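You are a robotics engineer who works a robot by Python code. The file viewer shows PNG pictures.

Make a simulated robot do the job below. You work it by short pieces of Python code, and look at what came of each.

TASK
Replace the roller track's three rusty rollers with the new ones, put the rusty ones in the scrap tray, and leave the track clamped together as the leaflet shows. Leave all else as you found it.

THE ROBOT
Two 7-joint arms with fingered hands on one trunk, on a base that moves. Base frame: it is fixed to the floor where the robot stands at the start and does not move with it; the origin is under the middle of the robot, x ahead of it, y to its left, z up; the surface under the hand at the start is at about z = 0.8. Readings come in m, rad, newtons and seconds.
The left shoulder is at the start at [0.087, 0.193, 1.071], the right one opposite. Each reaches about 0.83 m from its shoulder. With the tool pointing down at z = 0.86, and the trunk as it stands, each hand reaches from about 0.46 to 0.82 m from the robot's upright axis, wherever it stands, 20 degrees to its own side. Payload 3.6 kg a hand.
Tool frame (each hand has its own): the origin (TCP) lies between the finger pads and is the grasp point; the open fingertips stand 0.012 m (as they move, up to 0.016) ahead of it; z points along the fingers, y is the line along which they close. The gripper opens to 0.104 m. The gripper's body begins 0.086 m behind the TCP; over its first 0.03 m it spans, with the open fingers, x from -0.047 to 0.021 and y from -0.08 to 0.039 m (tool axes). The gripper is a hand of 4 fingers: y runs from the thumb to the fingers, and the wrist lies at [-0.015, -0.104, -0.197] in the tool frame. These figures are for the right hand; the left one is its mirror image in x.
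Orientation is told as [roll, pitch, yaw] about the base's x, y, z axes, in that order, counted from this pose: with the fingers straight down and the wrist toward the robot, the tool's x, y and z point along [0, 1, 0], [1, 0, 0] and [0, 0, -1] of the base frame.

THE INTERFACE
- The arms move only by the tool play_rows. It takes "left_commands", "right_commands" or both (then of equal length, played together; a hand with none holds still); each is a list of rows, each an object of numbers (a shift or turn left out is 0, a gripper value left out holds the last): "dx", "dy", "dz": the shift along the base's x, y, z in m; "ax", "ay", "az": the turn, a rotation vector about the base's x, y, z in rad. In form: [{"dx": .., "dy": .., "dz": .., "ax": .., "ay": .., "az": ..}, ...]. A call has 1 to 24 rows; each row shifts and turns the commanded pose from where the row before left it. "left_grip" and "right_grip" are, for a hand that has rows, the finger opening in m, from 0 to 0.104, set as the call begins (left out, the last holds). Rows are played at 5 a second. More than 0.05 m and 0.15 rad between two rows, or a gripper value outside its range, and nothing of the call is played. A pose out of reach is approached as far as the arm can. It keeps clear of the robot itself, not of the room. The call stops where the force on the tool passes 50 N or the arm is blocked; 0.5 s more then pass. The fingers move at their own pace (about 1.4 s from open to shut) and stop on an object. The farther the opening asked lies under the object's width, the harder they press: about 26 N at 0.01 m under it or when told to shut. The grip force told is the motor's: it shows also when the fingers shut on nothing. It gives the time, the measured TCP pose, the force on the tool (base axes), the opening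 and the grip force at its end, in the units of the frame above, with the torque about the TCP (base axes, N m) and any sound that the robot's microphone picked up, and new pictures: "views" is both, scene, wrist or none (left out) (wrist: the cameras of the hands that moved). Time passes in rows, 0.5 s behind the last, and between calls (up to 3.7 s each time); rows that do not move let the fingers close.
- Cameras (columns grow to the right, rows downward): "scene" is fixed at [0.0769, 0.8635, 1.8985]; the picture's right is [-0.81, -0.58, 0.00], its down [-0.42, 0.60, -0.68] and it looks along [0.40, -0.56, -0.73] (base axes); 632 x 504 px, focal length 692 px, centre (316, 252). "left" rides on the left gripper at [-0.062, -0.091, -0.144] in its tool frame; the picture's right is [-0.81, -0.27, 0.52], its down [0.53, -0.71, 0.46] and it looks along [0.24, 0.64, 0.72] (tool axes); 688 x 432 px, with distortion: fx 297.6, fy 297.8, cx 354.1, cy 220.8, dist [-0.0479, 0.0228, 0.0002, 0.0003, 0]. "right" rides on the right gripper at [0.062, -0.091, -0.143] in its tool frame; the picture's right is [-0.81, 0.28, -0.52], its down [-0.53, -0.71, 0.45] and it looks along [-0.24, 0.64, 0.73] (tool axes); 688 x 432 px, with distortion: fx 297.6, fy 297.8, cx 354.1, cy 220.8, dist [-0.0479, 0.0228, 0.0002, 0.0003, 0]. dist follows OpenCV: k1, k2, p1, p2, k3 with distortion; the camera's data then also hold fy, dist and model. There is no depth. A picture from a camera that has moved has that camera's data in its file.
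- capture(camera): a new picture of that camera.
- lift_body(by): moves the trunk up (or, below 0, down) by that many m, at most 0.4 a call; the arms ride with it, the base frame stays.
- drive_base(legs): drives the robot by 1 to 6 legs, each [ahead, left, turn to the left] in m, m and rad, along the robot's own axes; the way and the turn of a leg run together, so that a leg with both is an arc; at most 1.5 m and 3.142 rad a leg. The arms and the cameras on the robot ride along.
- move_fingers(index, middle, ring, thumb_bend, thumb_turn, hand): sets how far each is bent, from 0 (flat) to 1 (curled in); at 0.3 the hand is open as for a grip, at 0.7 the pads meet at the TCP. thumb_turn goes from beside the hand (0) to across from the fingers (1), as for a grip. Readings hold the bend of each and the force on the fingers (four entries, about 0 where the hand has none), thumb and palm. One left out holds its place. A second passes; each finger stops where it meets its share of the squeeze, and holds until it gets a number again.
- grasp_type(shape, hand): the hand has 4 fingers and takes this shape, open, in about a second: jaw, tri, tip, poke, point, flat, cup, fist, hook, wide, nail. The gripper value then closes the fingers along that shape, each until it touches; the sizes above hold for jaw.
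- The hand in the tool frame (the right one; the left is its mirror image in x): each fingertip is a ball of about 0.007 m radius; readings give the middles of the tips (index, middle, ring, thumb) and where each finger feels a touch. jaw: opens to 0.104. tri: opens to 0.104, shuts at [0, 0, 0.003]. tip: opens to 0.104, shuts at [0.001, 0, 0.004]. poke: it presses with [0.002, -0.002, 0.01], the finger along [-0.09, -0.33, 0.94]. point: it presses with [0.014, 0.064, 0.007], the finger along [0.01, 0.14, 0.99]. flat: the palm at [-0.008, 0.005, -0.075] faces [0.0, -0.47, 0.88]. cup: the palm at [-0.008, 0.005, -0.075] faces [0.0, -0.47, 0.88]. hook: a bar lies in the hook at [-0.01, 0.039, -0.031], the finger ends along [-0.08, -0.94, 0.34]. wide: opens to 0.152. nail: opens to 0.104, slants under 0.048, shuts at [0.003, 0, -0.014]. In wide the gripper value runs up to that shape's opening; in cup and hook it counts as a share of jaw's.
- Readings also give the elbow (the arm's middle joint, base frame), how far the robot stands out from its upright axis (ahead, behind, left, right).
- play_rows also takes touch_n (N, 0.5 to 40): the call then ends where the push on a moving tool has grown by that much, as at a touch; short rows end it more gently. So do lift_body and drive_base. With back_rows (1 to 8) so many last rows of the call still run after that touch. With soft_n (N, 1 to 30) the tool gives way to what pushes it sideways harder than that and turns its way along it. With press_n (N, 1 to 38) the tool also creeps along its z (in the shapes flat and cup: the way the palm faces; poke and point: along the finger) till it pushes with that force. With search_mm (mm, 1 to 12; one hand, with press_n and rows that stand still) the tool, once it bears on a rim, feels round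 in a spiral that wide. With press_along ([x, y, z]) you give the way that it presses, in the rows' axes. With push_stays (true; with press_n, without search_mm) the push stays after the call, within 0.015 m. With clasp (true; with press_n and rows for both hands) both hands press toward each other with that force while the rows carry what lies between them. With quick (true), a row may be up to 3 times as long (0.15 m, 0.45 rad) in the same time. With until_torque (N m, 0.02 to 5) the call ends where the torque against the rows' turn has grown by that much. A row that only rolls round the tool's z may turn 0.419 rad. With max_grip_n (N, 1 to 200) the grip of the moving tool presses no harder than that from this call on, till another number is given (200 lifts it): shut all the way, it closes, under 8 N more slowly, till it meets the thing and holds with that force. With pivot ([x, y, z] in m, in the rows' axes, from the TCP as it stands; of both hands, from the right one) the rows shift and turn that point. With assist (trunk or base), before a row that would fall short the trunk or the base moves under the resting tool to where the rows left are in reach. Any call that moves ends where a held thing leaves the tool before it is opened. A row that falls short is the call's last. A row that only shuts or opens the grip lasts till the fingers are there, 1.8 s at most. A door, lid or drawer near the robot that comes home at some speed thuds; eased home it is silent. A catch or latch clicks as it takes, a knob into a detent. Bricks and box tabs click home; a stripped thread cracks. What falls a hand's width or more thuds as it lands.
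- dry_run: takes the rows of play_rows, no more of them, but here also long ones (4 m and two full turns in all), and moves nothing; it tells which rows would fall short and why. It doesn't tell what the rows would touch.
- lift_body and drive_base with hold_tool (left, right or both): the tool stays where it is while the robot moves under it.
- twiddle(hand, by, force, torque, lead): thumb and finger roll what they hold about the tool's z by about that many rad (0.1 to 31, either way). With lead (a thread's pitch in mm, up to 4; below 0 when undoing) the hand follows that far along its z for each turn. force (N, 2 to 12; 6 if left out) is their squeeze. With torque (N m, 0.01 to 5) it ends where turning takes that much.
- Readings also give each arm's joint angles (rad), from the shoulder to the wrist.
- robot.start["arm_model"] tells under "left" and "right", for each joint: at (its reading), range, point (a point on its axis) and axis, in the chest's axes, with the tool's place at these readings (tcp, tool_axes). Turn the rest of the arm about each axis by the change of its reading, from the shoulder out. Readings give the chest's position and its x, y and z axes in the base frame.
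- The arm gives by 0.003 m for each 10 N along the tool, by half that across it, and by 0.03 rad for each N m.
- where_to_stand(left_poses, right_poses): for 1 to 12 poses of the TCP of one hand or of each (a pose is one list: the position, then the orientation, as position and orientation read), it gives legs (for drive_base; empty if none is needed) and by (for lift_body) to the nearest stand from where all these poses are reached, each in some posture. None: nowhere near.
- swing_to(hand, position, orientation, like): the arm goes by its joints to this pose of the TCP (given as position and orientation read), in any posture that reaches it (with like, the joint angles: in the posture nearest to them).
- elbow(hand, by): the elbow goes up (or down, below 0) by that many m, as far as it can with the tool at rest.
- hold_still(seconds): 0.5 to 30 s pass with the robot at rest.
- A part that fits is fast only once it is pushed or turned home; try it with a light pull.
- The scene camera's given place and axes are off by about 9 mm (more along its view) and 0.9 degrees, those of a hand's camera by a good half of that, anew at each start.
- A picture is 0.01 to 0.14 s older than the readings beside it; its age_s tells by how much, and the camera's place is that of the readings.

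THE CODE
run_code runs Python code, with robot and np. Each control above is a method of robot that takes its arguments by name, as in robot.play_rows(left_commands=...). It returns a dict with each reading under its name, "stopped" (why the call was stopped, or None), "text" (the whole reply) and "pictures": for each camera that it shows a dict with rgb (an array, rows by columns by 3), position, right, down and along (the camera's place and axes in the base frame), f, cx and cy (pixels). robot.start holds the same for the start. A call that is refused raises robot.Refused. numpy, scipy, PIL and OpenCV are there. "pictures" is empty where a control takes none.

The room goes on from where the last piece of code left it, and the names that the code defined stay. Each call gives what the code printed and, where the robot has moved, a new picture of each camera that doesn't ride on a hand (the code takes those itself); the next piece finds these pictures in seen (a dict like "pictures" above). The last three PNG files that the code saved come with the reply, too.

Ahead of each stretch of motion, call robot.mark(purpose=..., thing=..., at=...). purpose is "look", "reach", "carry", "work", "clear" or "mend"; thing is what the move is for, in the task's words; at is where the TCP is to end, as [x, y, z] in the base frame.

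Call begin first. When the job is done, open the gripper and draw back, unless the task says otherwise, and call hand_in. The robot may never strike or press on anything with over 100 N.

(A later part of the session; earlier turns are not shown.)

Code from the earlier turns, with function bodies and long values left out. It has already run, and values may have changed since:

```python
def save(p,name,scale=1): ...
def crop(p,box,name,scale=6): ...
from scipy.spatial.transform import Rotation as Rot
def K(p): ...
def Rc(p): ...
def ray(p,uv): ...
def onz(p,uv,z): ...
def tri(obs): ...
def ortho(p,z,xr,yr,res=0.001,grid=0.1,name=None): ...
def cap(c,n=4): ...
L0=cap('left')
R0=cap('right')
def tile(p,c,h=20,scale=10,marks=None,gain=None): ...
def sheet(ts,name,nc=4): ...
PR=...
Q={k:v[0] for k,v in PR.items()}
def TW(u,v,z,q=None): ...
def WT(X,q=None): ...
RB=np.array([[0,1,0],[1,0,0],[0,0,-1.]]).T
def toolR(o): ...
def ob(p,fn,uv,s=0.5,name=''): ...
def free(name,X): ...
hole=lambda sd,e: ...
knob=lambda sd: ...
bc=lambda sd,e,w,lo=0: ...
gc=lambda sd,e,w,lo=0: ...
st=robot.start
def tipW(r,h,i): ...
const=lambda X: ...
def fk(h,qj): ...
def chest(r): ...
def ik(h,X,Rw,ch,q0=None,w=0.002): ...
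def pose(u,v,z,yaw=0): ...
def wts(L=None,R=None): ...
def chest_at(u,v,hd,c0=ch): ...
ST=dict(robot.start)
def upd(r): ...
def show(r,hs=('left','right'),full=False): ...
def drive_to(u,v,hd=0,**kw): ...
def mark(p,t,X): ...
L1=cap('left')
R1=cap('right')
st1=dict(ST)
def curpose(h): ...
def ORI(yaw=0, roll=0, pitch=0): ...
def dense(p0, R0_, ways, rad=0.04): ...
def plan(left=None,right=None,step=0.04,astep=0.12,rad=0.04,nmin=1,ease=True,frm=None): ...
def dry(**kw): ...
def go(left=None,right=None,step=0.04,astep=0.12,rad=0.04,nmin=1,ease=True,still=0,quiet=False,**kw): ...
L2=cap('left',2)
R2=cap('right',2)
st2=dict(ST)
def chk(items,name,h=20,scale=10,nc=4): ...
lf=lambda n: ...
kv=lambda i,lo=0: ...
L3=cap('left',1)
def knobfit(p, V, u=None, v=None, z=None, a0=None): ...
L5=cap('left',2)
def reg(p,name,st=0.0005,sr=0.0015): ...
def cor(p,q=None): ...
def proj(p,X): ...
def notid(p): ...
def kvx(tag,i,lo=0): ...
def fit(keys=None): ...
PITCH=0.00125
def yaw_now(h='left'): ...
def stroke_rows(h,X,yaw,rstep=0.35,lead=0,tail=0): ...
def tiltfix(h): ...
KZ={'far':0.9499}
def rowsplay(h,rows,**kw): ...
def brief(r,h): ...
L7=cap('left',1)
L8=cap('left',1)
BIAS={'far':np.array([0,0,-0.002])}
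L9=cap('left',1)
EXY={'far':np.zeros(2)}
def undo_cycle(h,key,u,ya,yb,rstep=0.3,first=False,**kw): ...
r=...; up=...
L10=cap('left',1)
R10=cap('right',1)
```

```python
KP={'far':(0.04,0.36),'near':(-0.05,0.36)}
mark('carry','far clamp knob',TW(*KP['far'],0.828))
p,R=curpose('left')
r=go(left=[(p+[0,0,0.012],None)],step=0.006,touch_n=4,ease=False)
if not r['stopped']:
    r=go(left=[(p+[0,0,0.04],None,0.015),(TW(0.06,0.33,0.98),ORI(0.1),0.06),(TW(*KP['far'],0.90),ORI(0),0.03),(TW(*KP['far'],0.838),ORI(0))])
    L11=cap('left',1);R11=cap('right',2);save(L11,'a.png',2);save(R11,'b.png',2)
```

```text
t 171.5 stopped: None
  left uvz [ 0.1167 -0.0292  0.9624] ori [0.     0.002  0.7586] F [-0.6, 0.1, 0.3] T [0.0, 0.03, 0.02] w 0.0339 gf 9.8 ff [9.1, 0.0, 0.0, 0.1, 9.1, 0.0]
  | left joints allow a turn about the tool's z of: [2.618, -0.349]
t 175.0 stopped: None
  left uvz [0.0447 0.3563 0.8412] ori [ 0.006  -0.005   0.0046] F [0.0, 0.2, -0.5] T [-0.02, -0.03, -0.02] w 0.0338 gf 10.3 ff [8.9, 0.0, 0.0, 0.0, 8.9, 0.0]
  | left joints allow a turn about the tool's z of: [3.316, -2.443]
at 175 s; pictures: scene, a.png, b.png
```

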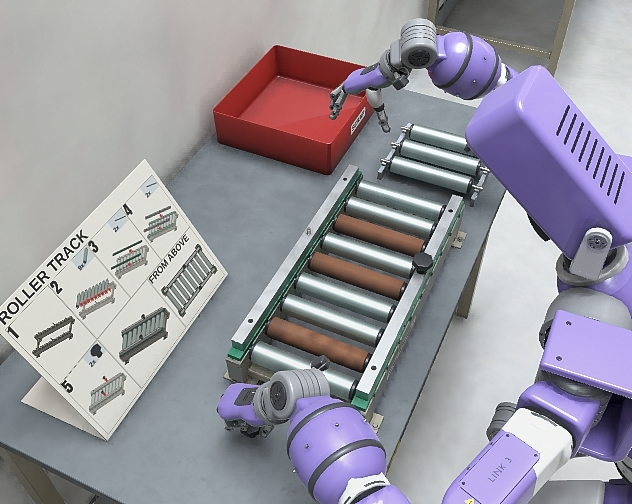

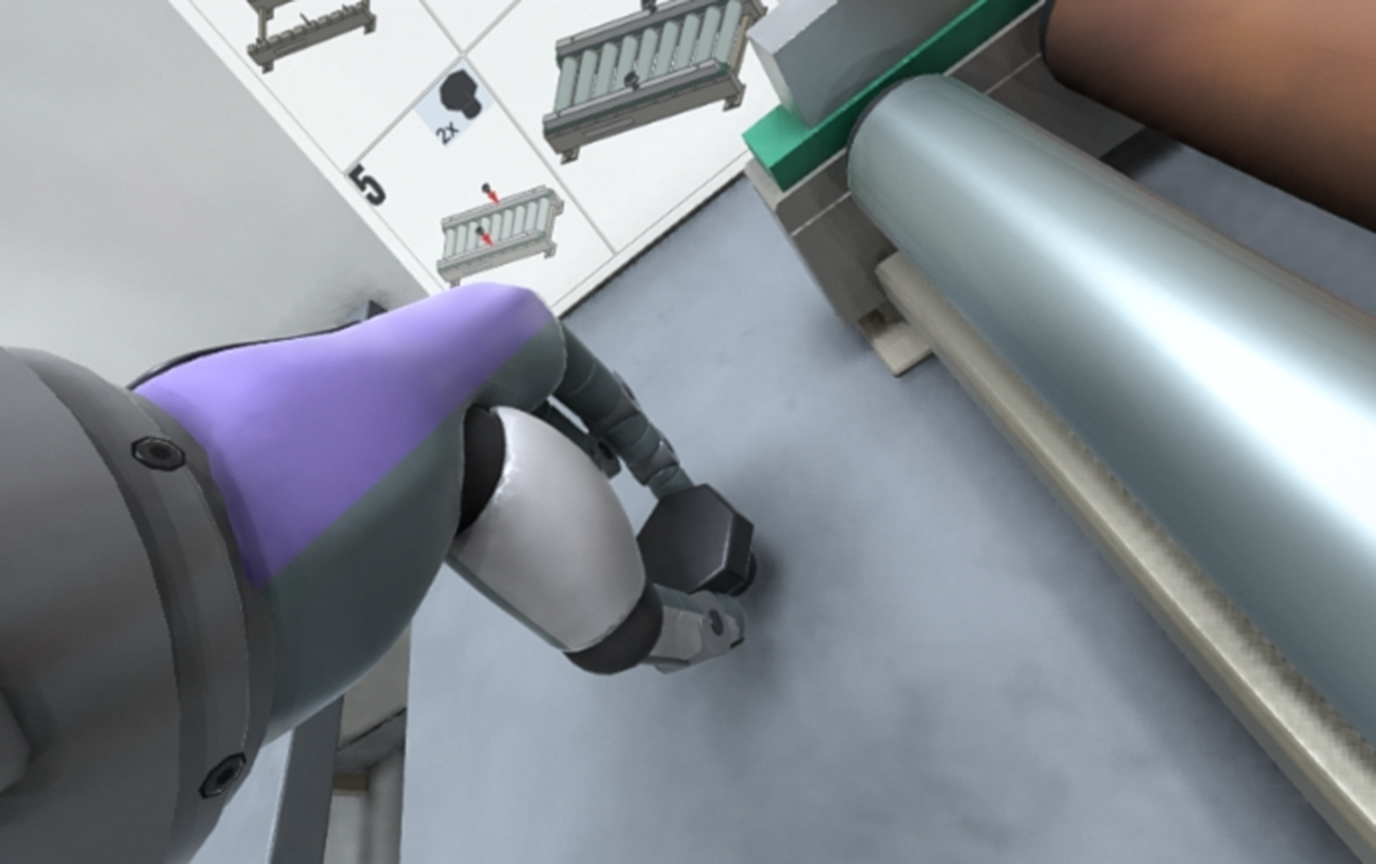

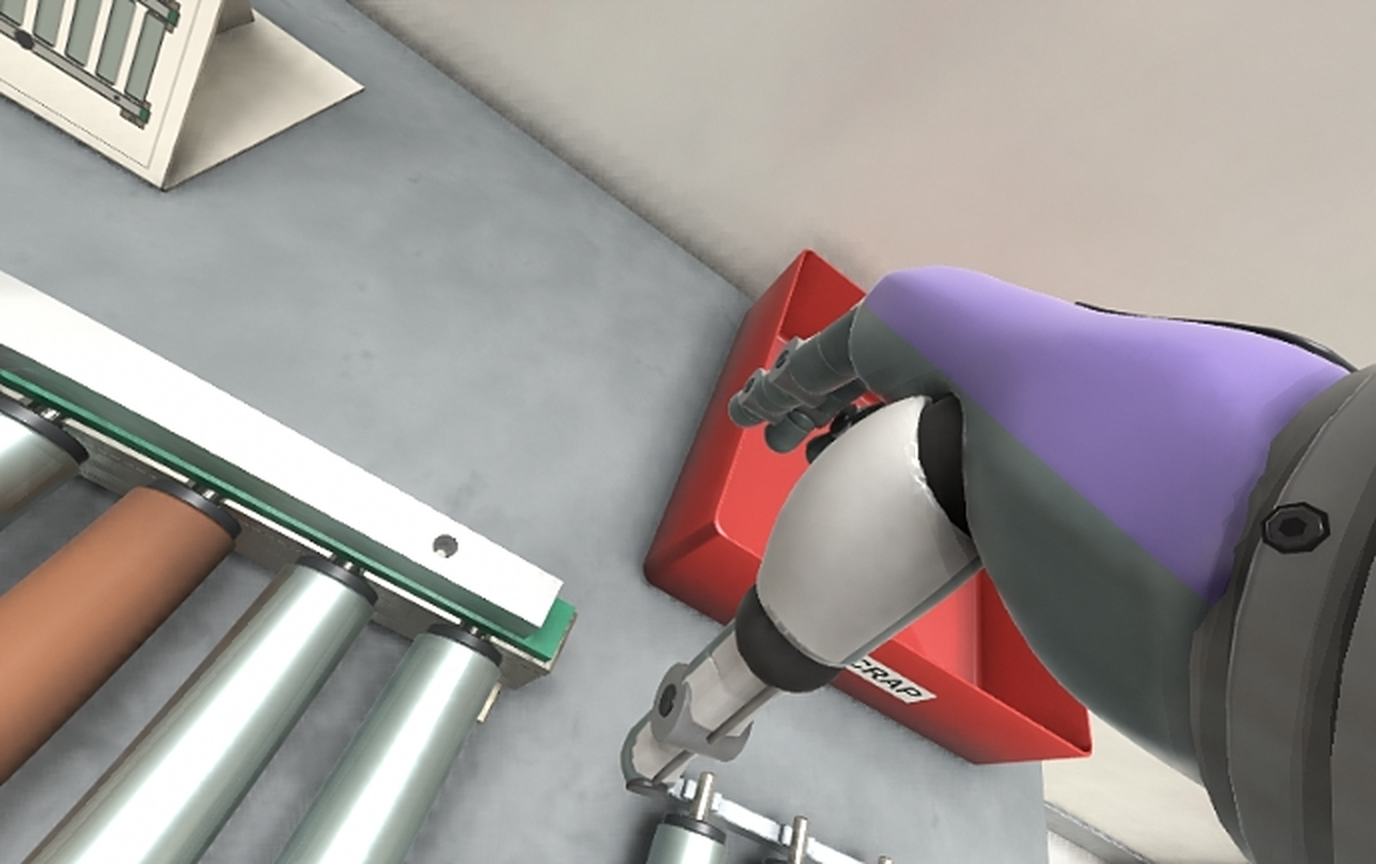

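```python
r=robot.capture(camera='scene'); print([k for k in r.keys()])
def cap(c,n=1):
    rs=[robot.capture(camera=c) for i in range(n)]; ps=[r['pictures'][c] for r in rs]
    if 'left_position' in rs[-1]: upd(rs[-1])
    p=dict(ps[-1]); p['rgb']=np.mean([q['rgb'].astype(float) for q in ps],0).round().astype(np.uint8); p['cam']=c; p['st']=dict(ST)
    return p
S5=cap('scene',2)
if 'left_position' in r: show(r,['left'])
r=rowsplay('left',[dict(dz=-0.004)]*2+[dict(dz=-0.002)]*7,touch_n=2); show(r,['left'])
L12=cap('left');sheet([tile(L11,(355,275),80,5),tile(L12,(355,275),80,5)],'a.png',2)
```

```text
['stopped', 'text', 'taken', 'pictures']
t 176.8 stopped: stopped in row 7 (left hand): the force on the tool changed by as much as was asked; the commanded pose now lies on the row's line, as far along as the tool got
  left uvz [0.0404 0.3582 0.8257] ori [ 0.003  -0.005  -0.0034] F [-0.1, 0.2, 0.9] T [-0.03, 0.04, -0.01] w 0.0338 gf 9.8 ff [9.2, 0.1, 0.1, 0.1, 9.2, 0.0]
  | left joints allow a turn about the tool's z of: [3.316, -2.443]
  | stopped in row 7 (left hand): the force on the tool changed by as much as was asked; the commanded pose now lies on the row's line, as far along as the tool got
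at 177 s; pictures: scene, a.png
```

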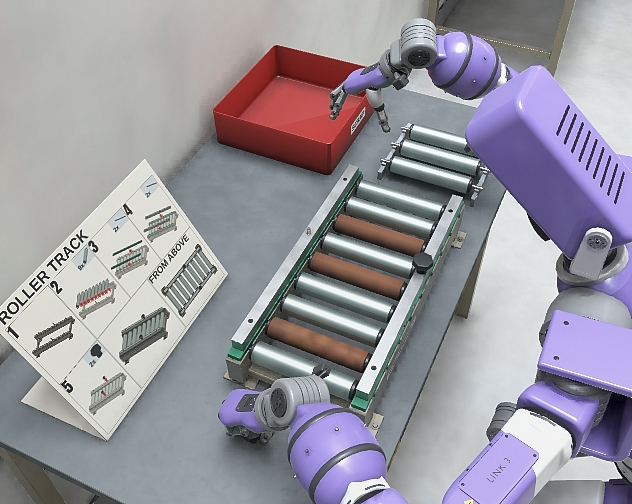

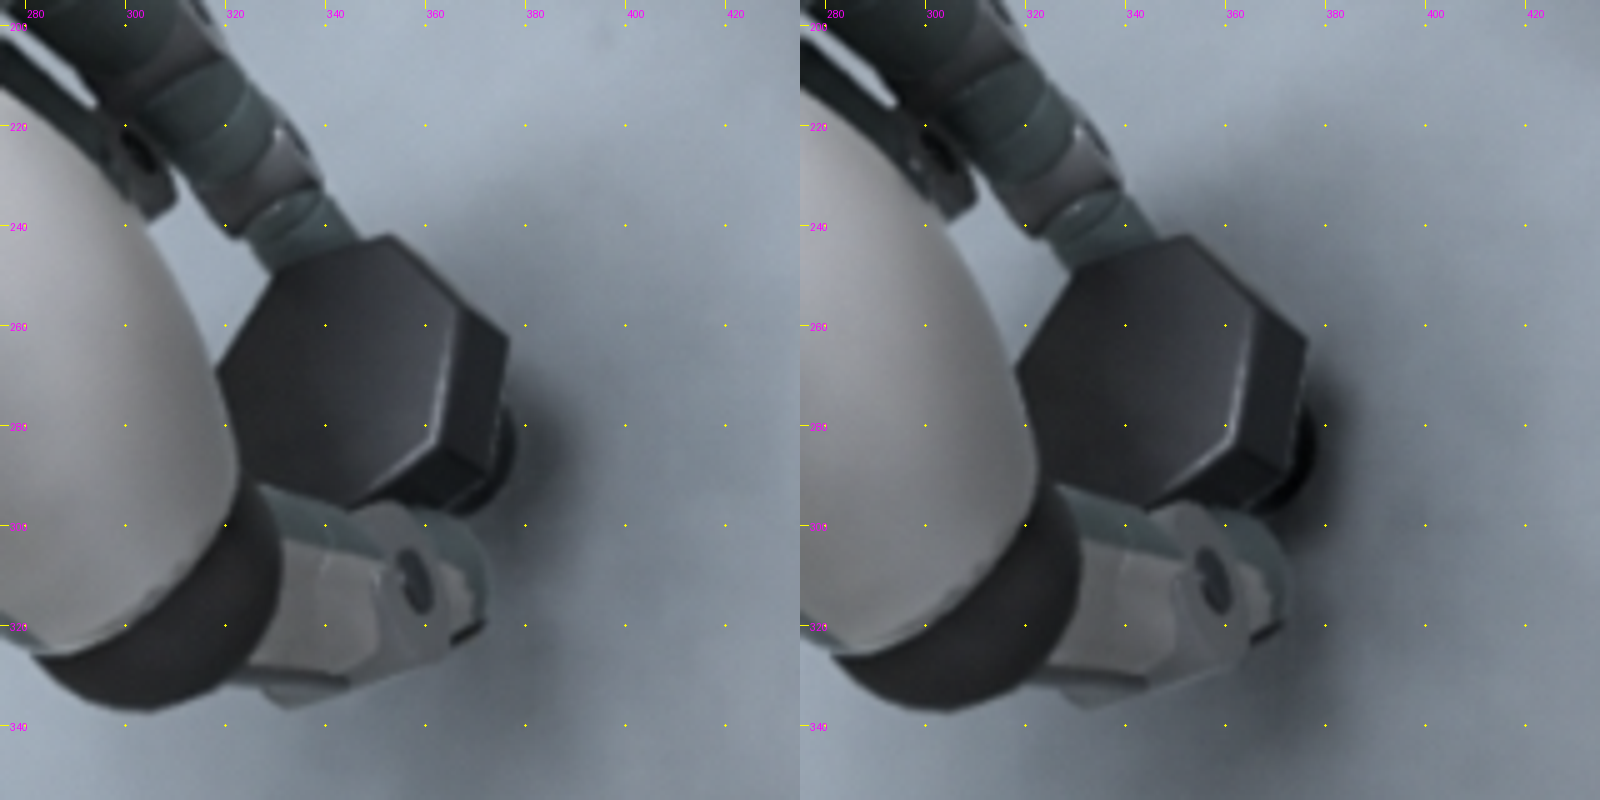

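```python
CAMT={}
for h,p in (('left',L0),('right',R0)):
    Rt=toolR(st[h+'_orientation']); U,_,Vt=np.linalg.svd(Rc(p)); CAMT[h]=(Rt.T@(p['position']-st[h+'_position']),Rt.T@(U@Vt)); print(CAMT[h])
def tcp_of(p):
    t,Rm=CAMT[p['cam']]; U,_,Vt=np.linalg.svd(Rc(p)); Rt=(U@Vt)@Rm.T; return p['position']-Rt@t,Rt
def orient(R): return Rot.from_matrix(R@RB.T).as_euler('xyz')
for p in (L2,L3,L5,L11,L12):
    X,R=tcp_of(p); print(WT(X),orient(R)-[0,0,Q['th']])
def look(h,n=1):
    p=cap(h,n); X,R=tcp_of(p); ST[h+'_position']=X; ST[h+'_orientation']=orient(R); p['st']=dict(ST); return p
KSET={'far':curpose('left')}
W=Q['W'];VH=Q['vh']
mark('clear','far clamp knob',TW(*KP['far'],0.87))
r=upd(robot.grasp_type(shape='tip',hand='right'))
p,R=curpose('left')
mark('reach','far clamp bar',TW(W,VH,0.908))
rows=plan(left=[(p+[0,0,0.04],None,0.015),(TW(0.07,0.33,0.965),ORI(),0.05),(TW(W,VH,0.955),ORI())],right=[(TW(W,-VH,0.955),ORI())])
for k in rows: rows[k]=[{'dx':0.}]*2+rows[k]
r=upd(robot.play_rows(**rows,left_grip=0.05,right_grip=0.045)); show(r)
L13=look('left',2);R13=look('right',2);save(L13,'a.png',2);save(R13,'b.png',2)
print(WT(ST['left_position']),WT(ST['right_position']))
```

```text
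(array([-0.0635, -0.0912, -0.1441]), array([[-0.8105,  0.5313,  0.2465],
       [-0.2722, -0.7143,  0.6447],
       [ 0.5186,  0.4555,  0.7236]]))
(array([ 0.0607, -0.0884, -0.1434]), array([[-0.8106, -0.5328, -0.2432],
       [ 0.2758, -0.7135,  0.644 ],
       [-0.5167,  0.455 ,  0.7253]]))
[ 0.1191 -0.0324  0.9838] [-0.0009  0.0026 -0.0029]
[ 0.1197 -0.0292  0.9438] [-0.0015  0.0017 -0.0014]
[ 0.1191 -0.0301  0.9461] [-0.0068  0.0055 -0.067 ]
[0.045 0.358 0.84 ] [ 0.0033 -0.0048  0.0003]
[0.0413 0.3588 0.8252] [ 0.0019 -0.0042 -0.0082]
t 181.6 stopped: None
  left uvz [0.1178 0.2117 0.952 ] ori [0.003  0.003  0.0056] F [-0.3, -0.9, 0.2] T [0.03, 0.0, -0.01] w 0.0501 gf 0.1 ff [0.0, 0.0, 0.0, 0.0, 0.0, 0.0]
  right uvz [ 0.1178 -0.2107  0.9554] ori [ 0.001  -0.001   0.0006] F [0.1, 0.5, 0.5] T [0.02, 0.0, 0.01] w 0.0462 gf 0.1 ff [0.0, 0.0, 0.1, 0.0, 0.1, 0.0]
  | left joints allow a turn about the tool's z of: [2.094, -2.269]
  | right joints allow a turn about the tool's z of: [2.269, -0.349]
[0.1186 0.212  0.9521] [ 0.1157 -0.2091  0.9545]
at 182 s; pictures: scene, a.png, b.png
```

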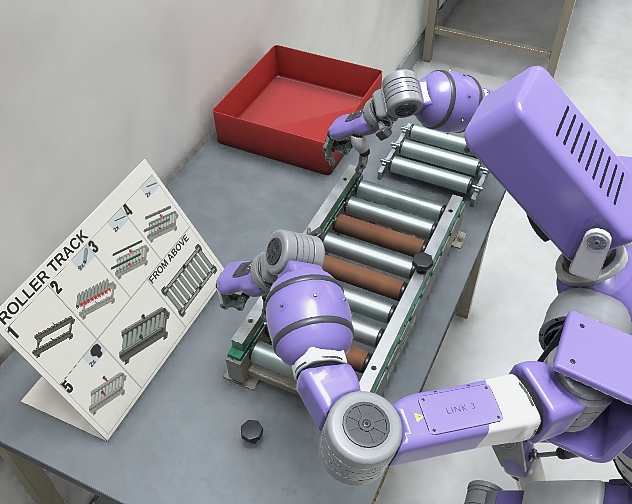

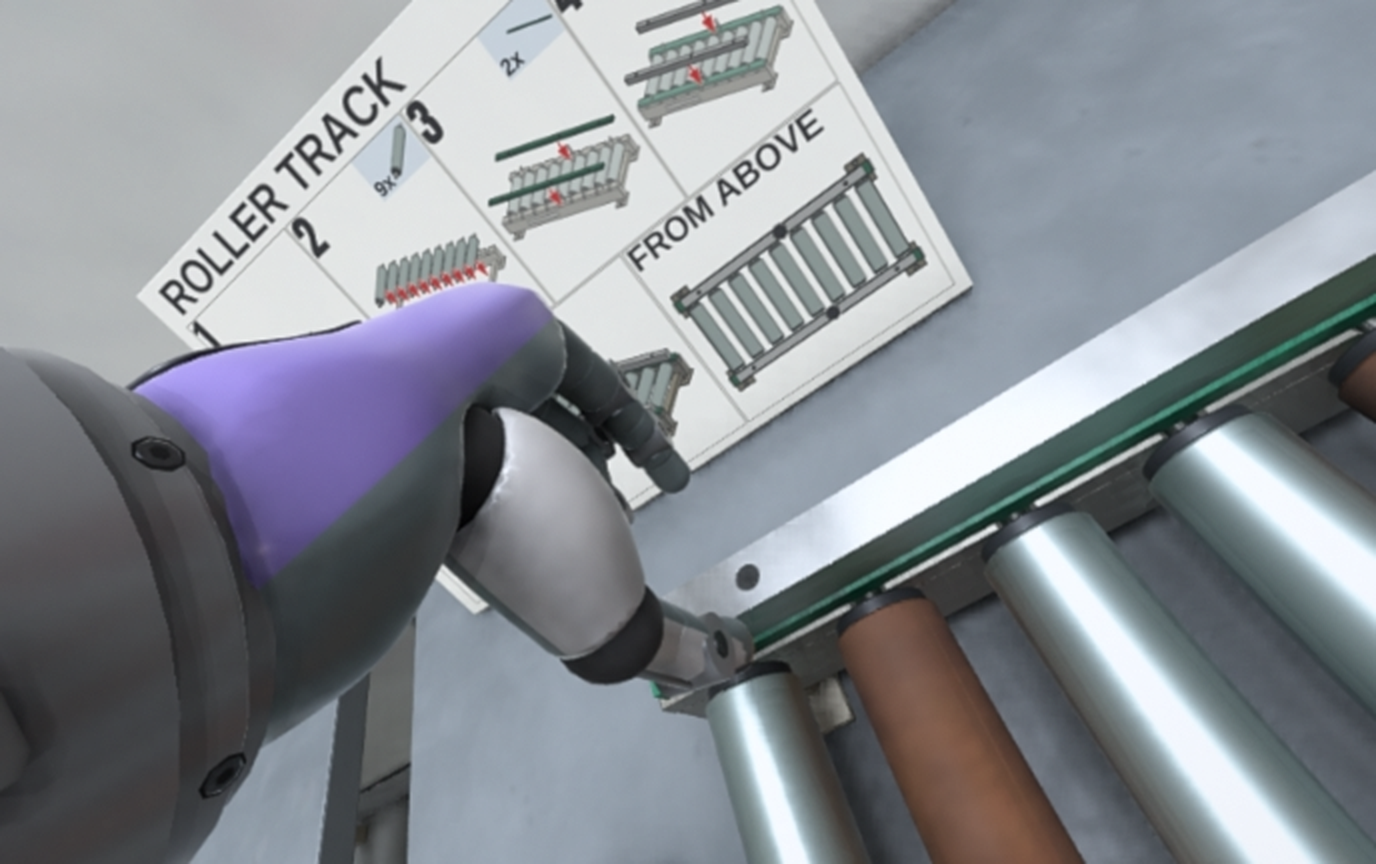

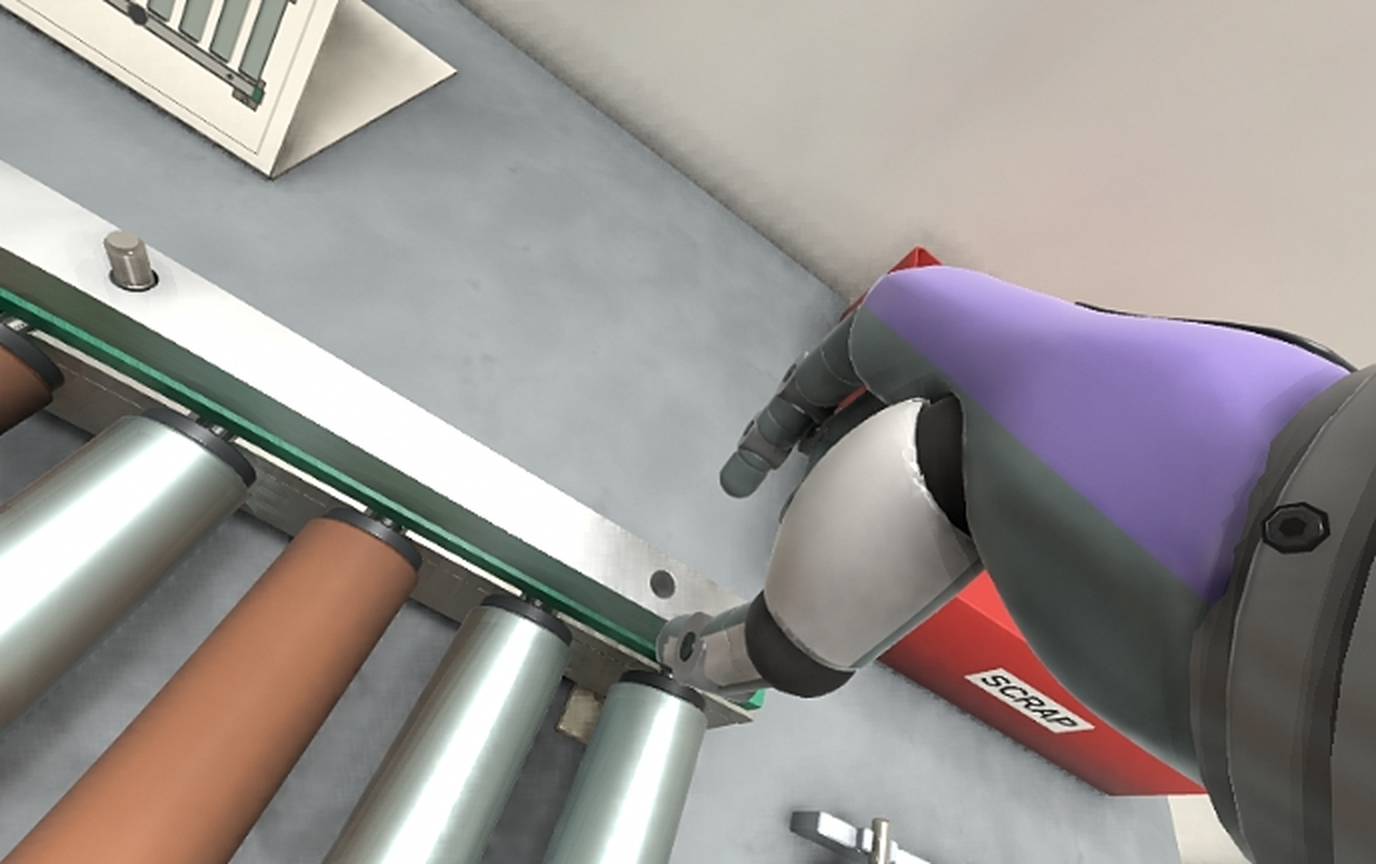

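```python
for h,lst in (('left',[(L0,st),(L1,st1),(L2,st2),(L13,r)]),('right',[(R0,st),(R1,st1),(R2,st2),(R13,r)])):
    Rs=[];ts=[]
    for p,s in lst:
        Rt=toolR(s[h+'_orientation']); U,_,Vt=np.linalg.svd(Rc(p)); Rs.append(Rt.T@(U@Vt)); ts.append(Rt.T@(p['position']-s[h+'_position']))
    print(np.array(ts))
    CAMT[h]=(np.array([-0.062,-0.091,-0.144] if h=='left' else [0.062,-0.091,-0.1435]),Rot.from_matrix(np.array(Rs)).mean().as_matrix())
for h,p in (('left',L13),('right',R13)):
    X,R=tcp_of(p); ST[h+'_position']=X; ST[h+'_orientation']=orient(R); print(WT(X),orient(R)-[0,0,Q['th']])
PR['zs']=(0.93,0.01);Q['zs']=0.93
stud=lambda sd:(lambda q:TW(sd*q['W'],q['vk'],q['zs'],q))
shole=lambda sd:(lambda q:TW(sd*q['W'],q['vk'],q['zb'],q))
chk([(L13,hole(1,1)),(L13,lf('A')),(L13,tipW(r,'left',0)),(S5,stud(1)),(R13,hole(1,-1)),(R13,lf('A')),(R13,lf('C')),(R13,tipW(r,'right',0)),(R13,np.array([stud(1)(Q),shole(1)(Q)])),(S5,hole(-1,1)),(S5,hole(1,-1)),(L11,gc(1,1,-1))],'a.png')
SA=dict(left=(0.222,0.305),right=(0.25,-0.115))
yawA=np.arctan2(SA['right'][0]-SA['left'][0],SA['left'][1]-SA['right'][1]); print(yawA)
_=dry(left=[(TW(*SA['left'],0.95),ORI(yawA)),(TW(*SA['left'],0.817),ORI(yawA))],right=[(TW(*SA['right'],0.95),ORI(yawA)),(TW(*SA['right'],0.817),ORI(yawA))])
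```

```text
[[-0.0635 -0.0912 -0.1441]
 [-0.06   -0.0893 -0.1446]
 [-0.0638 -0.0913 -0.1446]
 [-0.0621 -0.0904 -0.1446]]
[[ 0.0607 -0.0884 -0.1434]
 [ 0.0618 -0.0895 -0.1424]
 [ 0.0643 -0.0904 -0.1419]
 [ 0.0626 -0.0907 -0.1422]]
[0.1184 0.2111 0.9525] [-0.0006  0.0022  0.0062]
[ 0.1182 -0.2103  0.9543] [-0.0002 -0.0016  0.0007]
left [373.5 288.1]
left [486.7 142.2]
left [336.7 237.5]
scene [308.6 228. ]
right [331.2 290.9]
right [135.2  87.6]
right [229.   35.1]
right [369.8 236.5]
right [ 65.8 128.6]
scene [373.5 368.2]
scene [344.8 179.1]
left [383.5  85.2]
0.0665681637758238
9 rows: every row is in reach
at 182 s; pictures: scene, a.png
```

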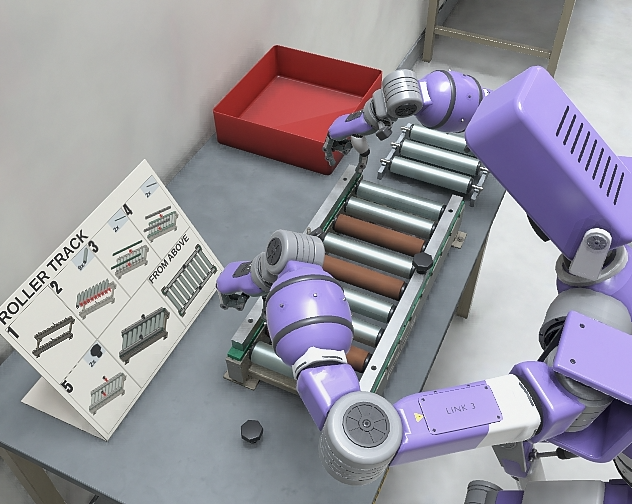

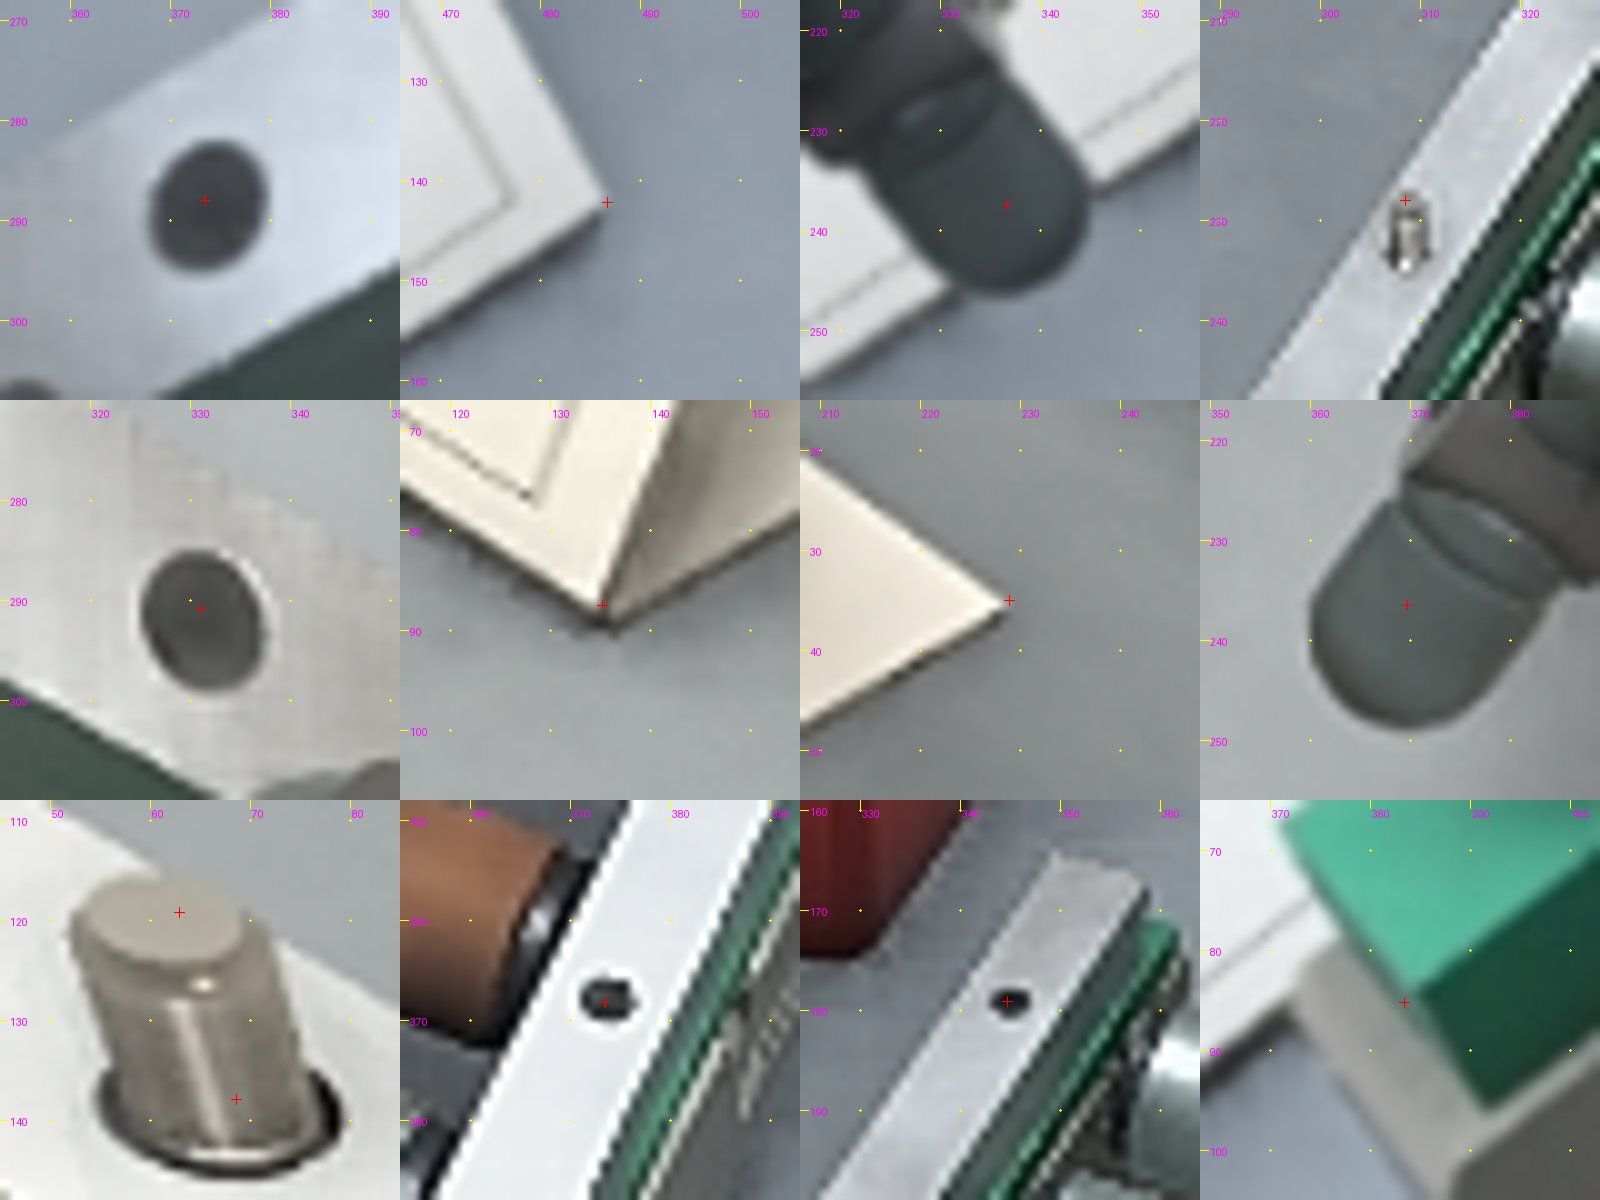

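```python
for n in ['L13','R13','L11']: reg(globals()[n],n)
for p,fn,uv in [(L13,hole(1,1),(373.8,288.5)),(L13,lf('A'),(486.5,142.7)),(R13,hole(1,-1),(331.1,292)),(R13,lf('A'),(134.8,88)),(R13,lf('C'),(228.8,35.5)),(R13,stud(1),(61.5,119.8)),(R13,shole(1),(66.8,138.7)),(S5,hole(-1,1),(373.6,367.9)),(S5,hole(1,-1),(345,179.2)),(S5,bc(1,-1,1),(349.5,164)),(S5,bc(1,-1,-1),(358.7,167.2)),(L11,gc(1,1,-1),(384.7,83.5)),(L11,gc(1,1,-1,1),(391.8,95.7))]: ob(p,fn,uv,0.6)
ob(notid(R13),const(tcp_of(R13)[0]+tcp_of(R13)[1]@np.array(r['right_fingertips'][0])),(370.2,238),1.5,'tip')
fit(); W=Q['W'];VH=Q['vh']
mark('reach','far clamp bar',TW(W,VH,0.9085))
r=go(left=[(TW(W,VH,0.9085),ORI())],right=[(TW(W,-VH,0.9085),ORI())],step=0.02,left_grip=0.036,right_grip=0.036)
ZZ=[{'dx':0.}]
def both(l,r_=None,**kw):
    r=upd(robot.play_rows(left_commands=l,right_commands=l if r_ is None else r_,**kw)); show(r); return r
r=both(ZZ*2,left_grip=0.008,right_grip=0.008,max_grip_n=20)
L14=look('left',2);R14=look('right',2)
sheet([tile(L14,(355,275),80,5),tile(R14,(350,275),80,5)],'a.png',2); print(r['left_fingertips'],r['right_fingertips'])
print(WT(ST['left_position']),WT(ST['right_position']))
```

```text
x0=0.5256 y0=0.0956 th=0.1732 W=0.1180 zb=0.9152 bw=0.0111 bh=0.0239 bl=0.2600 vh=0.2102 vk=-0.0302 zk=0.9469 gl=0.2748 gw=0.0128 gh=0.0093 zt=0.8000 scene_t0=0.0033 scene_r0=-0.0027 scene_t1=0.0006 scene_r1=-0.0018 scene_t2=-0.0039 scene_r2=0.0096 left_t0=0.0055 left_r0=-0.0004 left_t1=0.0020 left_r1=-0.0025 left_t2=-0.0091 left_r2=0.0035 right_t0=-0.0022 right_r0=-0.0006 right_t1=0.0018 right_r1=-0.0066 right_t2=-0.0010 right_r2=-0.0002 boltNR0=0.4279 boltNR1=-0.1751 boltNR2=0.8080 kr=0.0193 ka=-0.3469 kh=0.0118 ka5=-0.4147 zk5=0.9477 ka6=0.5271 zk6=0.9499 zs=0.9302
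t 182.9 stopped: None
  left uvz [0.1163 0.211  0.9098] ori [ 0.      0.002  -0.0052] F [-0.1, 0.7, 0.7] T [0.05, 0.03, -0.04] w 0.0352 gf 0.1 ff [0.1, 0.0, 0.0, 0.0, 0.0, 0.1]
  right uvz [ 0.1169 -0.2095  0.9093] ori [ 0.001  -0.001  -0.0002] F [-0.6, -0.2, 0.0] T [-0.02, 0.0, 0.04] w 0.0374 gf 0.1 ff [0.1, 0.1, 0.1, 0.0, 0.0, 0.1]
  | left joints allow a turn about the tool's z of: [2.094, -2.269]
  | right joints allow a turn about the tool's z of: [2.443, -0.349]
t 184.4 stopped: None
  left uvz [0.1175 0.2103 0.909 ] ori [ 0.      0.002  -0.0052] F [0.7, -1.1, 0.2] T [-0.01, 0.0, 0.06] w 0.0167 gf 19.5 ff [18.4, 0.1, 0.0, 0.0, 17.5, 0.0]
  right uvz [ 0.1171 -0.2093  0.9088] ori [ 0.001   0.     -0.0002] F [0.4, -0.9, -0.7] T [0.02, 0.0, -0.03] w 0.0175 gf 19.5 ff [17.7, 0.0, 0.1, 0.0, 19.2, 0.0]
  | left joints allow a turn about the tool's z of: [2.094, -2.269]
  | right joints allow a turn about the tool's z of: [2.443, -0.349]
[[-0.0006, 0.0136, 0.0044], [0.0081, -0.0032, -0.0541], [0.0251, -0.0071, -0.0627], [-0.0003, -0.0171, 0.0028]] [[0.0031, 0.0155, 0.0038], [-0.008, -0.0036, -0.055], [-0.0243, -0.0058, -0.063], [-0.0011, -0.0157, 0.0031]]
[0.1164 0.2113 0.9089] [ 0.1198 -0.2102  0.9085]
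at 184 s; pictures: scene, a.png
```

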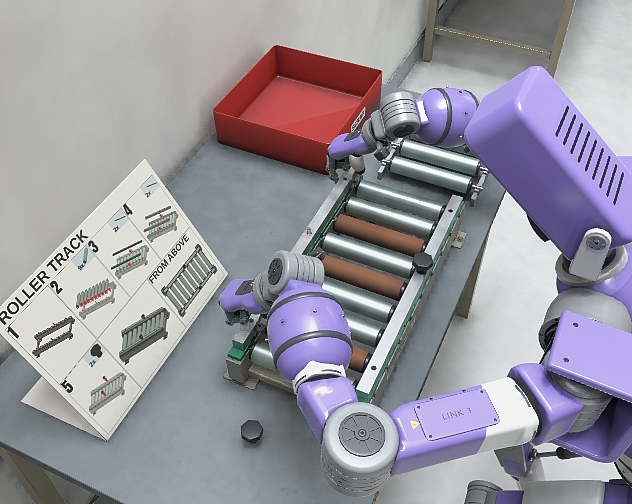

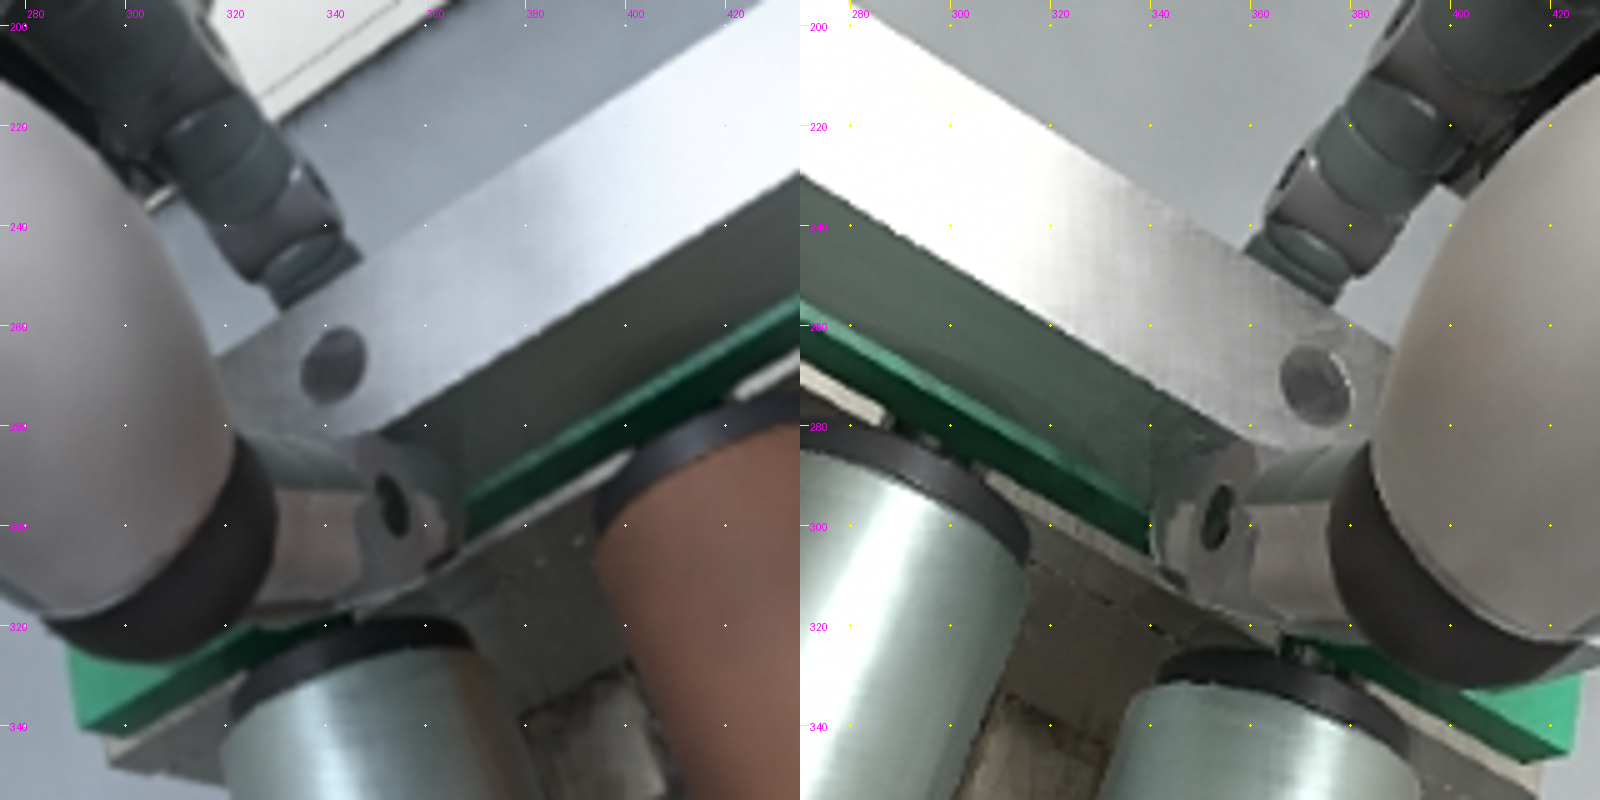

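```python
BAR=dict(u=W,v=0.,z=0.9085,y=0.)
def hp(b,sd): return TW(b['u']-sd*VH*np.sin(b['y']),b['v']+sd*VH*np.cos(b['y']),b['z']),ORI(b['y'])
def plan2(ways,**kw):
    bs=[]; b=dict(BAR)
    for w in ways: b={**b,**w}; bs.append(b)
    L=[hp(b,1)+(w.get('r',0.03),) for b,w in zip(bs,ways)]; R=[hp(b,-1)+(w.get('r',0.03),) for b,w in zip(bs,ways)]
    return plan(L,R,frm={'left':hp(BAR,1),'right':hp(BAR,-1)},**kw),bs[-1]
def go2(ways,step=0.035,ease=True,lead=0,still=0,**kw):
    rows,b=plan2(ways,step=step,ease=ease)
    for k in rows: rows[k]=ZZ*lead+rows[k]+ZZ*still
    r=upd(robot.play_rows(**rows,**kw)); BAR.update(b); BAR.pop('r',None); show(r)
    if 'left_mean force' in r: print('  mean',r['left_mean force'],r['right_mean force'])
    if r['stopped']: BAR['z']=(r['left_position'][2]+r['right_position'][2])/2
    return r
REF={'barF':(L14,R14)}
SA=dict(u=0.24,v=0.095,y=0.0666); SB=dict(u=0.184,v=0.095,y=0.0666)
mark('carry','far clamp bar',hp({**SA,'z':0.8175},1)[0])
r=go2([dict(z=0.957)],step=0.008,touch_n=16)
L15=look('left',2);R15=look('right',2);save(L15,'a.png',2);save(R15,'b.png',2)
```

```text
t 187.0 stopped: None
  left uvz [0.1192 0.211  0.9576] ori [ 0.      0.004  -0.0042] F [1.2, 0.7, -2.4] T [0.0, -0.04, 0.07] w 0.0163 gf 20.0 ff [17.8, 0.0, 0.0, 0.1, 17.5, 0.0]
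  right uvz [ 0.1161 -0.2109  0.9571] ori [0.001  0.     0.0008] F [-0.1, -0.3, -2.5] T [0.01, 0.01, 0.17] w 0.0155 gf 19.8 ff [19.0, 0.0, 0.1, 0.1, 20.8, 0.0]
  | left joints allow a turn about the tool's z of: [2.094, -2.269]
  | right joints allow a turn about the tool's z of: [2.269, -0.349]
at 187 s; pictures: scene, a.png, b.png
```

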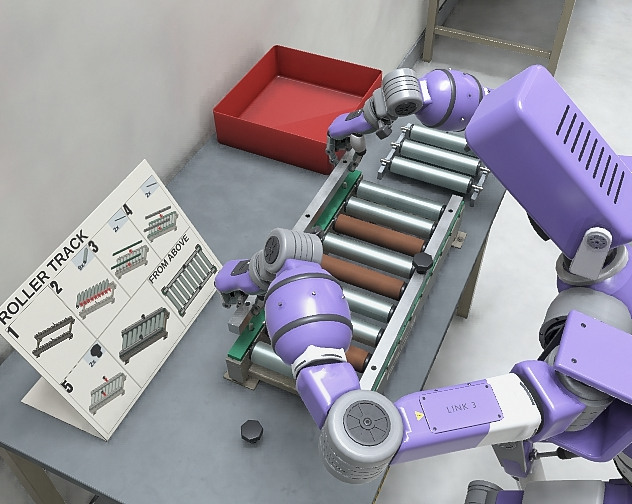

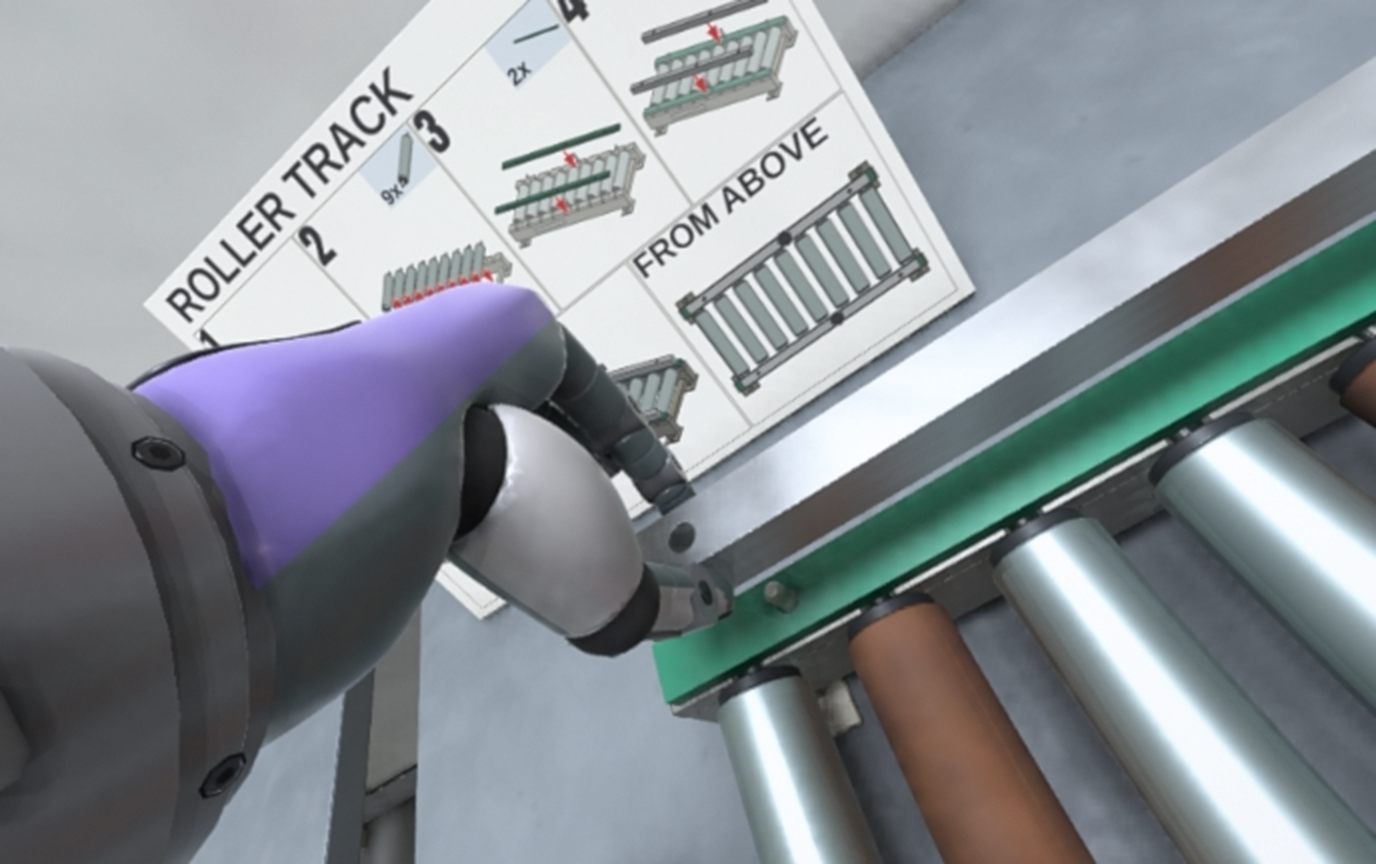

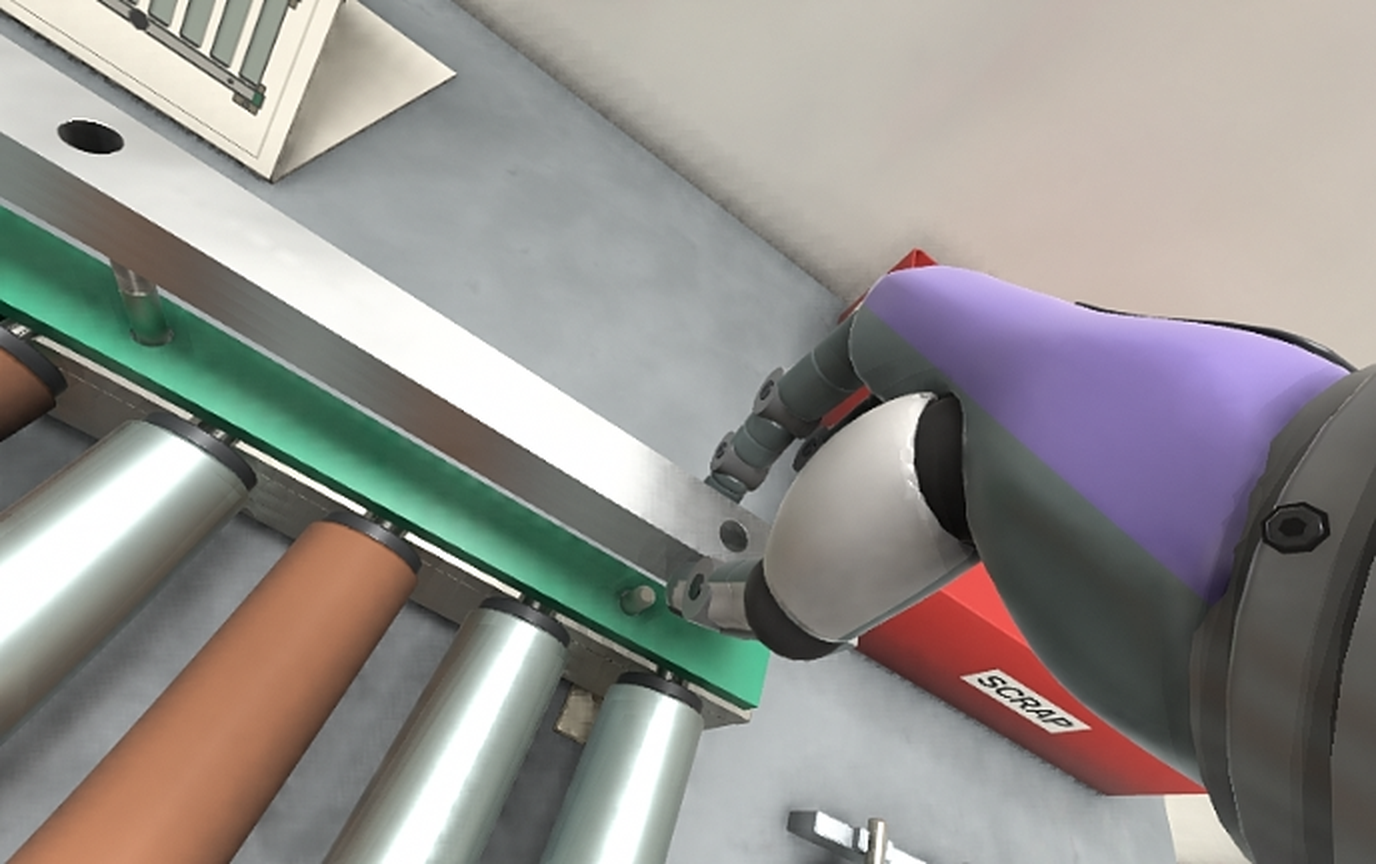

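```python
REF['barF_up']=(L15,R15)
r=go2([dict(u=0.225,v=0.08,y=0.056,z=0.957,r=0.05),dict(**SA,z=0.88),dict(z=0.828)])
r=go2([dict(z=0.812)],step=0.002,ease=False,touch_n=2.0)
L16=look('left',1);R16=look('right',1);save(L16,'a.png',2);save(R16,'b.png',2)
```

```text
t 189.7 stopped: None
  left uvz [0.2273 0.3042 0.8318] ori [-0.002  -0.001   0.0558] F [-0.6, -1.8, -2.9] T [0.0, 0.02, -0.04] w 0.015 gf 18.3 ff [17.0, 0.0, 0.0, 0.0, 16.5, 0.0]
  right uvz [ 0.252  -0.1147  0.8282] ori [-0.002   0.004   0.0668] F [-0.2, 1.7, -2.0] T [0.02, 0.04, 0.13] w 0.0152 gf 19.6 ff [18.5, 0.1, 0.0, 0.1, 19.3, 0.0]
  | left joints allow a turn about the tool's z of: [0.873, -1.222]
  | right joints allow a turn about the tool's z of: [0.873, -0.175]
t 191.8 stopped: stopped in row 8 (right hand): the force on the tool changed by as much as was asked; the commanded pose now lies on the row's line, as far along as the tool got
  left uvz [0.2267 0.3058 0.8206] ori [ 0.001  -0.003   0.0588] F [0.4, -1.2, -1.7] T [-0.01, 0.01, -0.01] w 0.015 gf 18.1 ff [16.7, 0.0, 0.0, 0.0, 16.5, 0.0]
  right uvz [ 0.253  -0.1164  0.8164] ori [-0.002   0.004   0.0658] F [-1.4, 0.4, -0.9] T [-0.01, 0.0, 0.05] w 0.0153 gf 18.7 ff [17.6, 0.1, 0.0, 0.0, 18.1, 0.1]
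  | left joints allow a turn about the tool's z of: [0.873, -1.222]
  | right joints allow a turn about the tool's z of: [0.873, -0.175]
  | stopped in row 8 (right hand): the force on the tool changed by as much as was asked; the commanded pose now lies on the row's line, as far along as the tool got
at 192 s; pictures: scene, a.png, b.png
```

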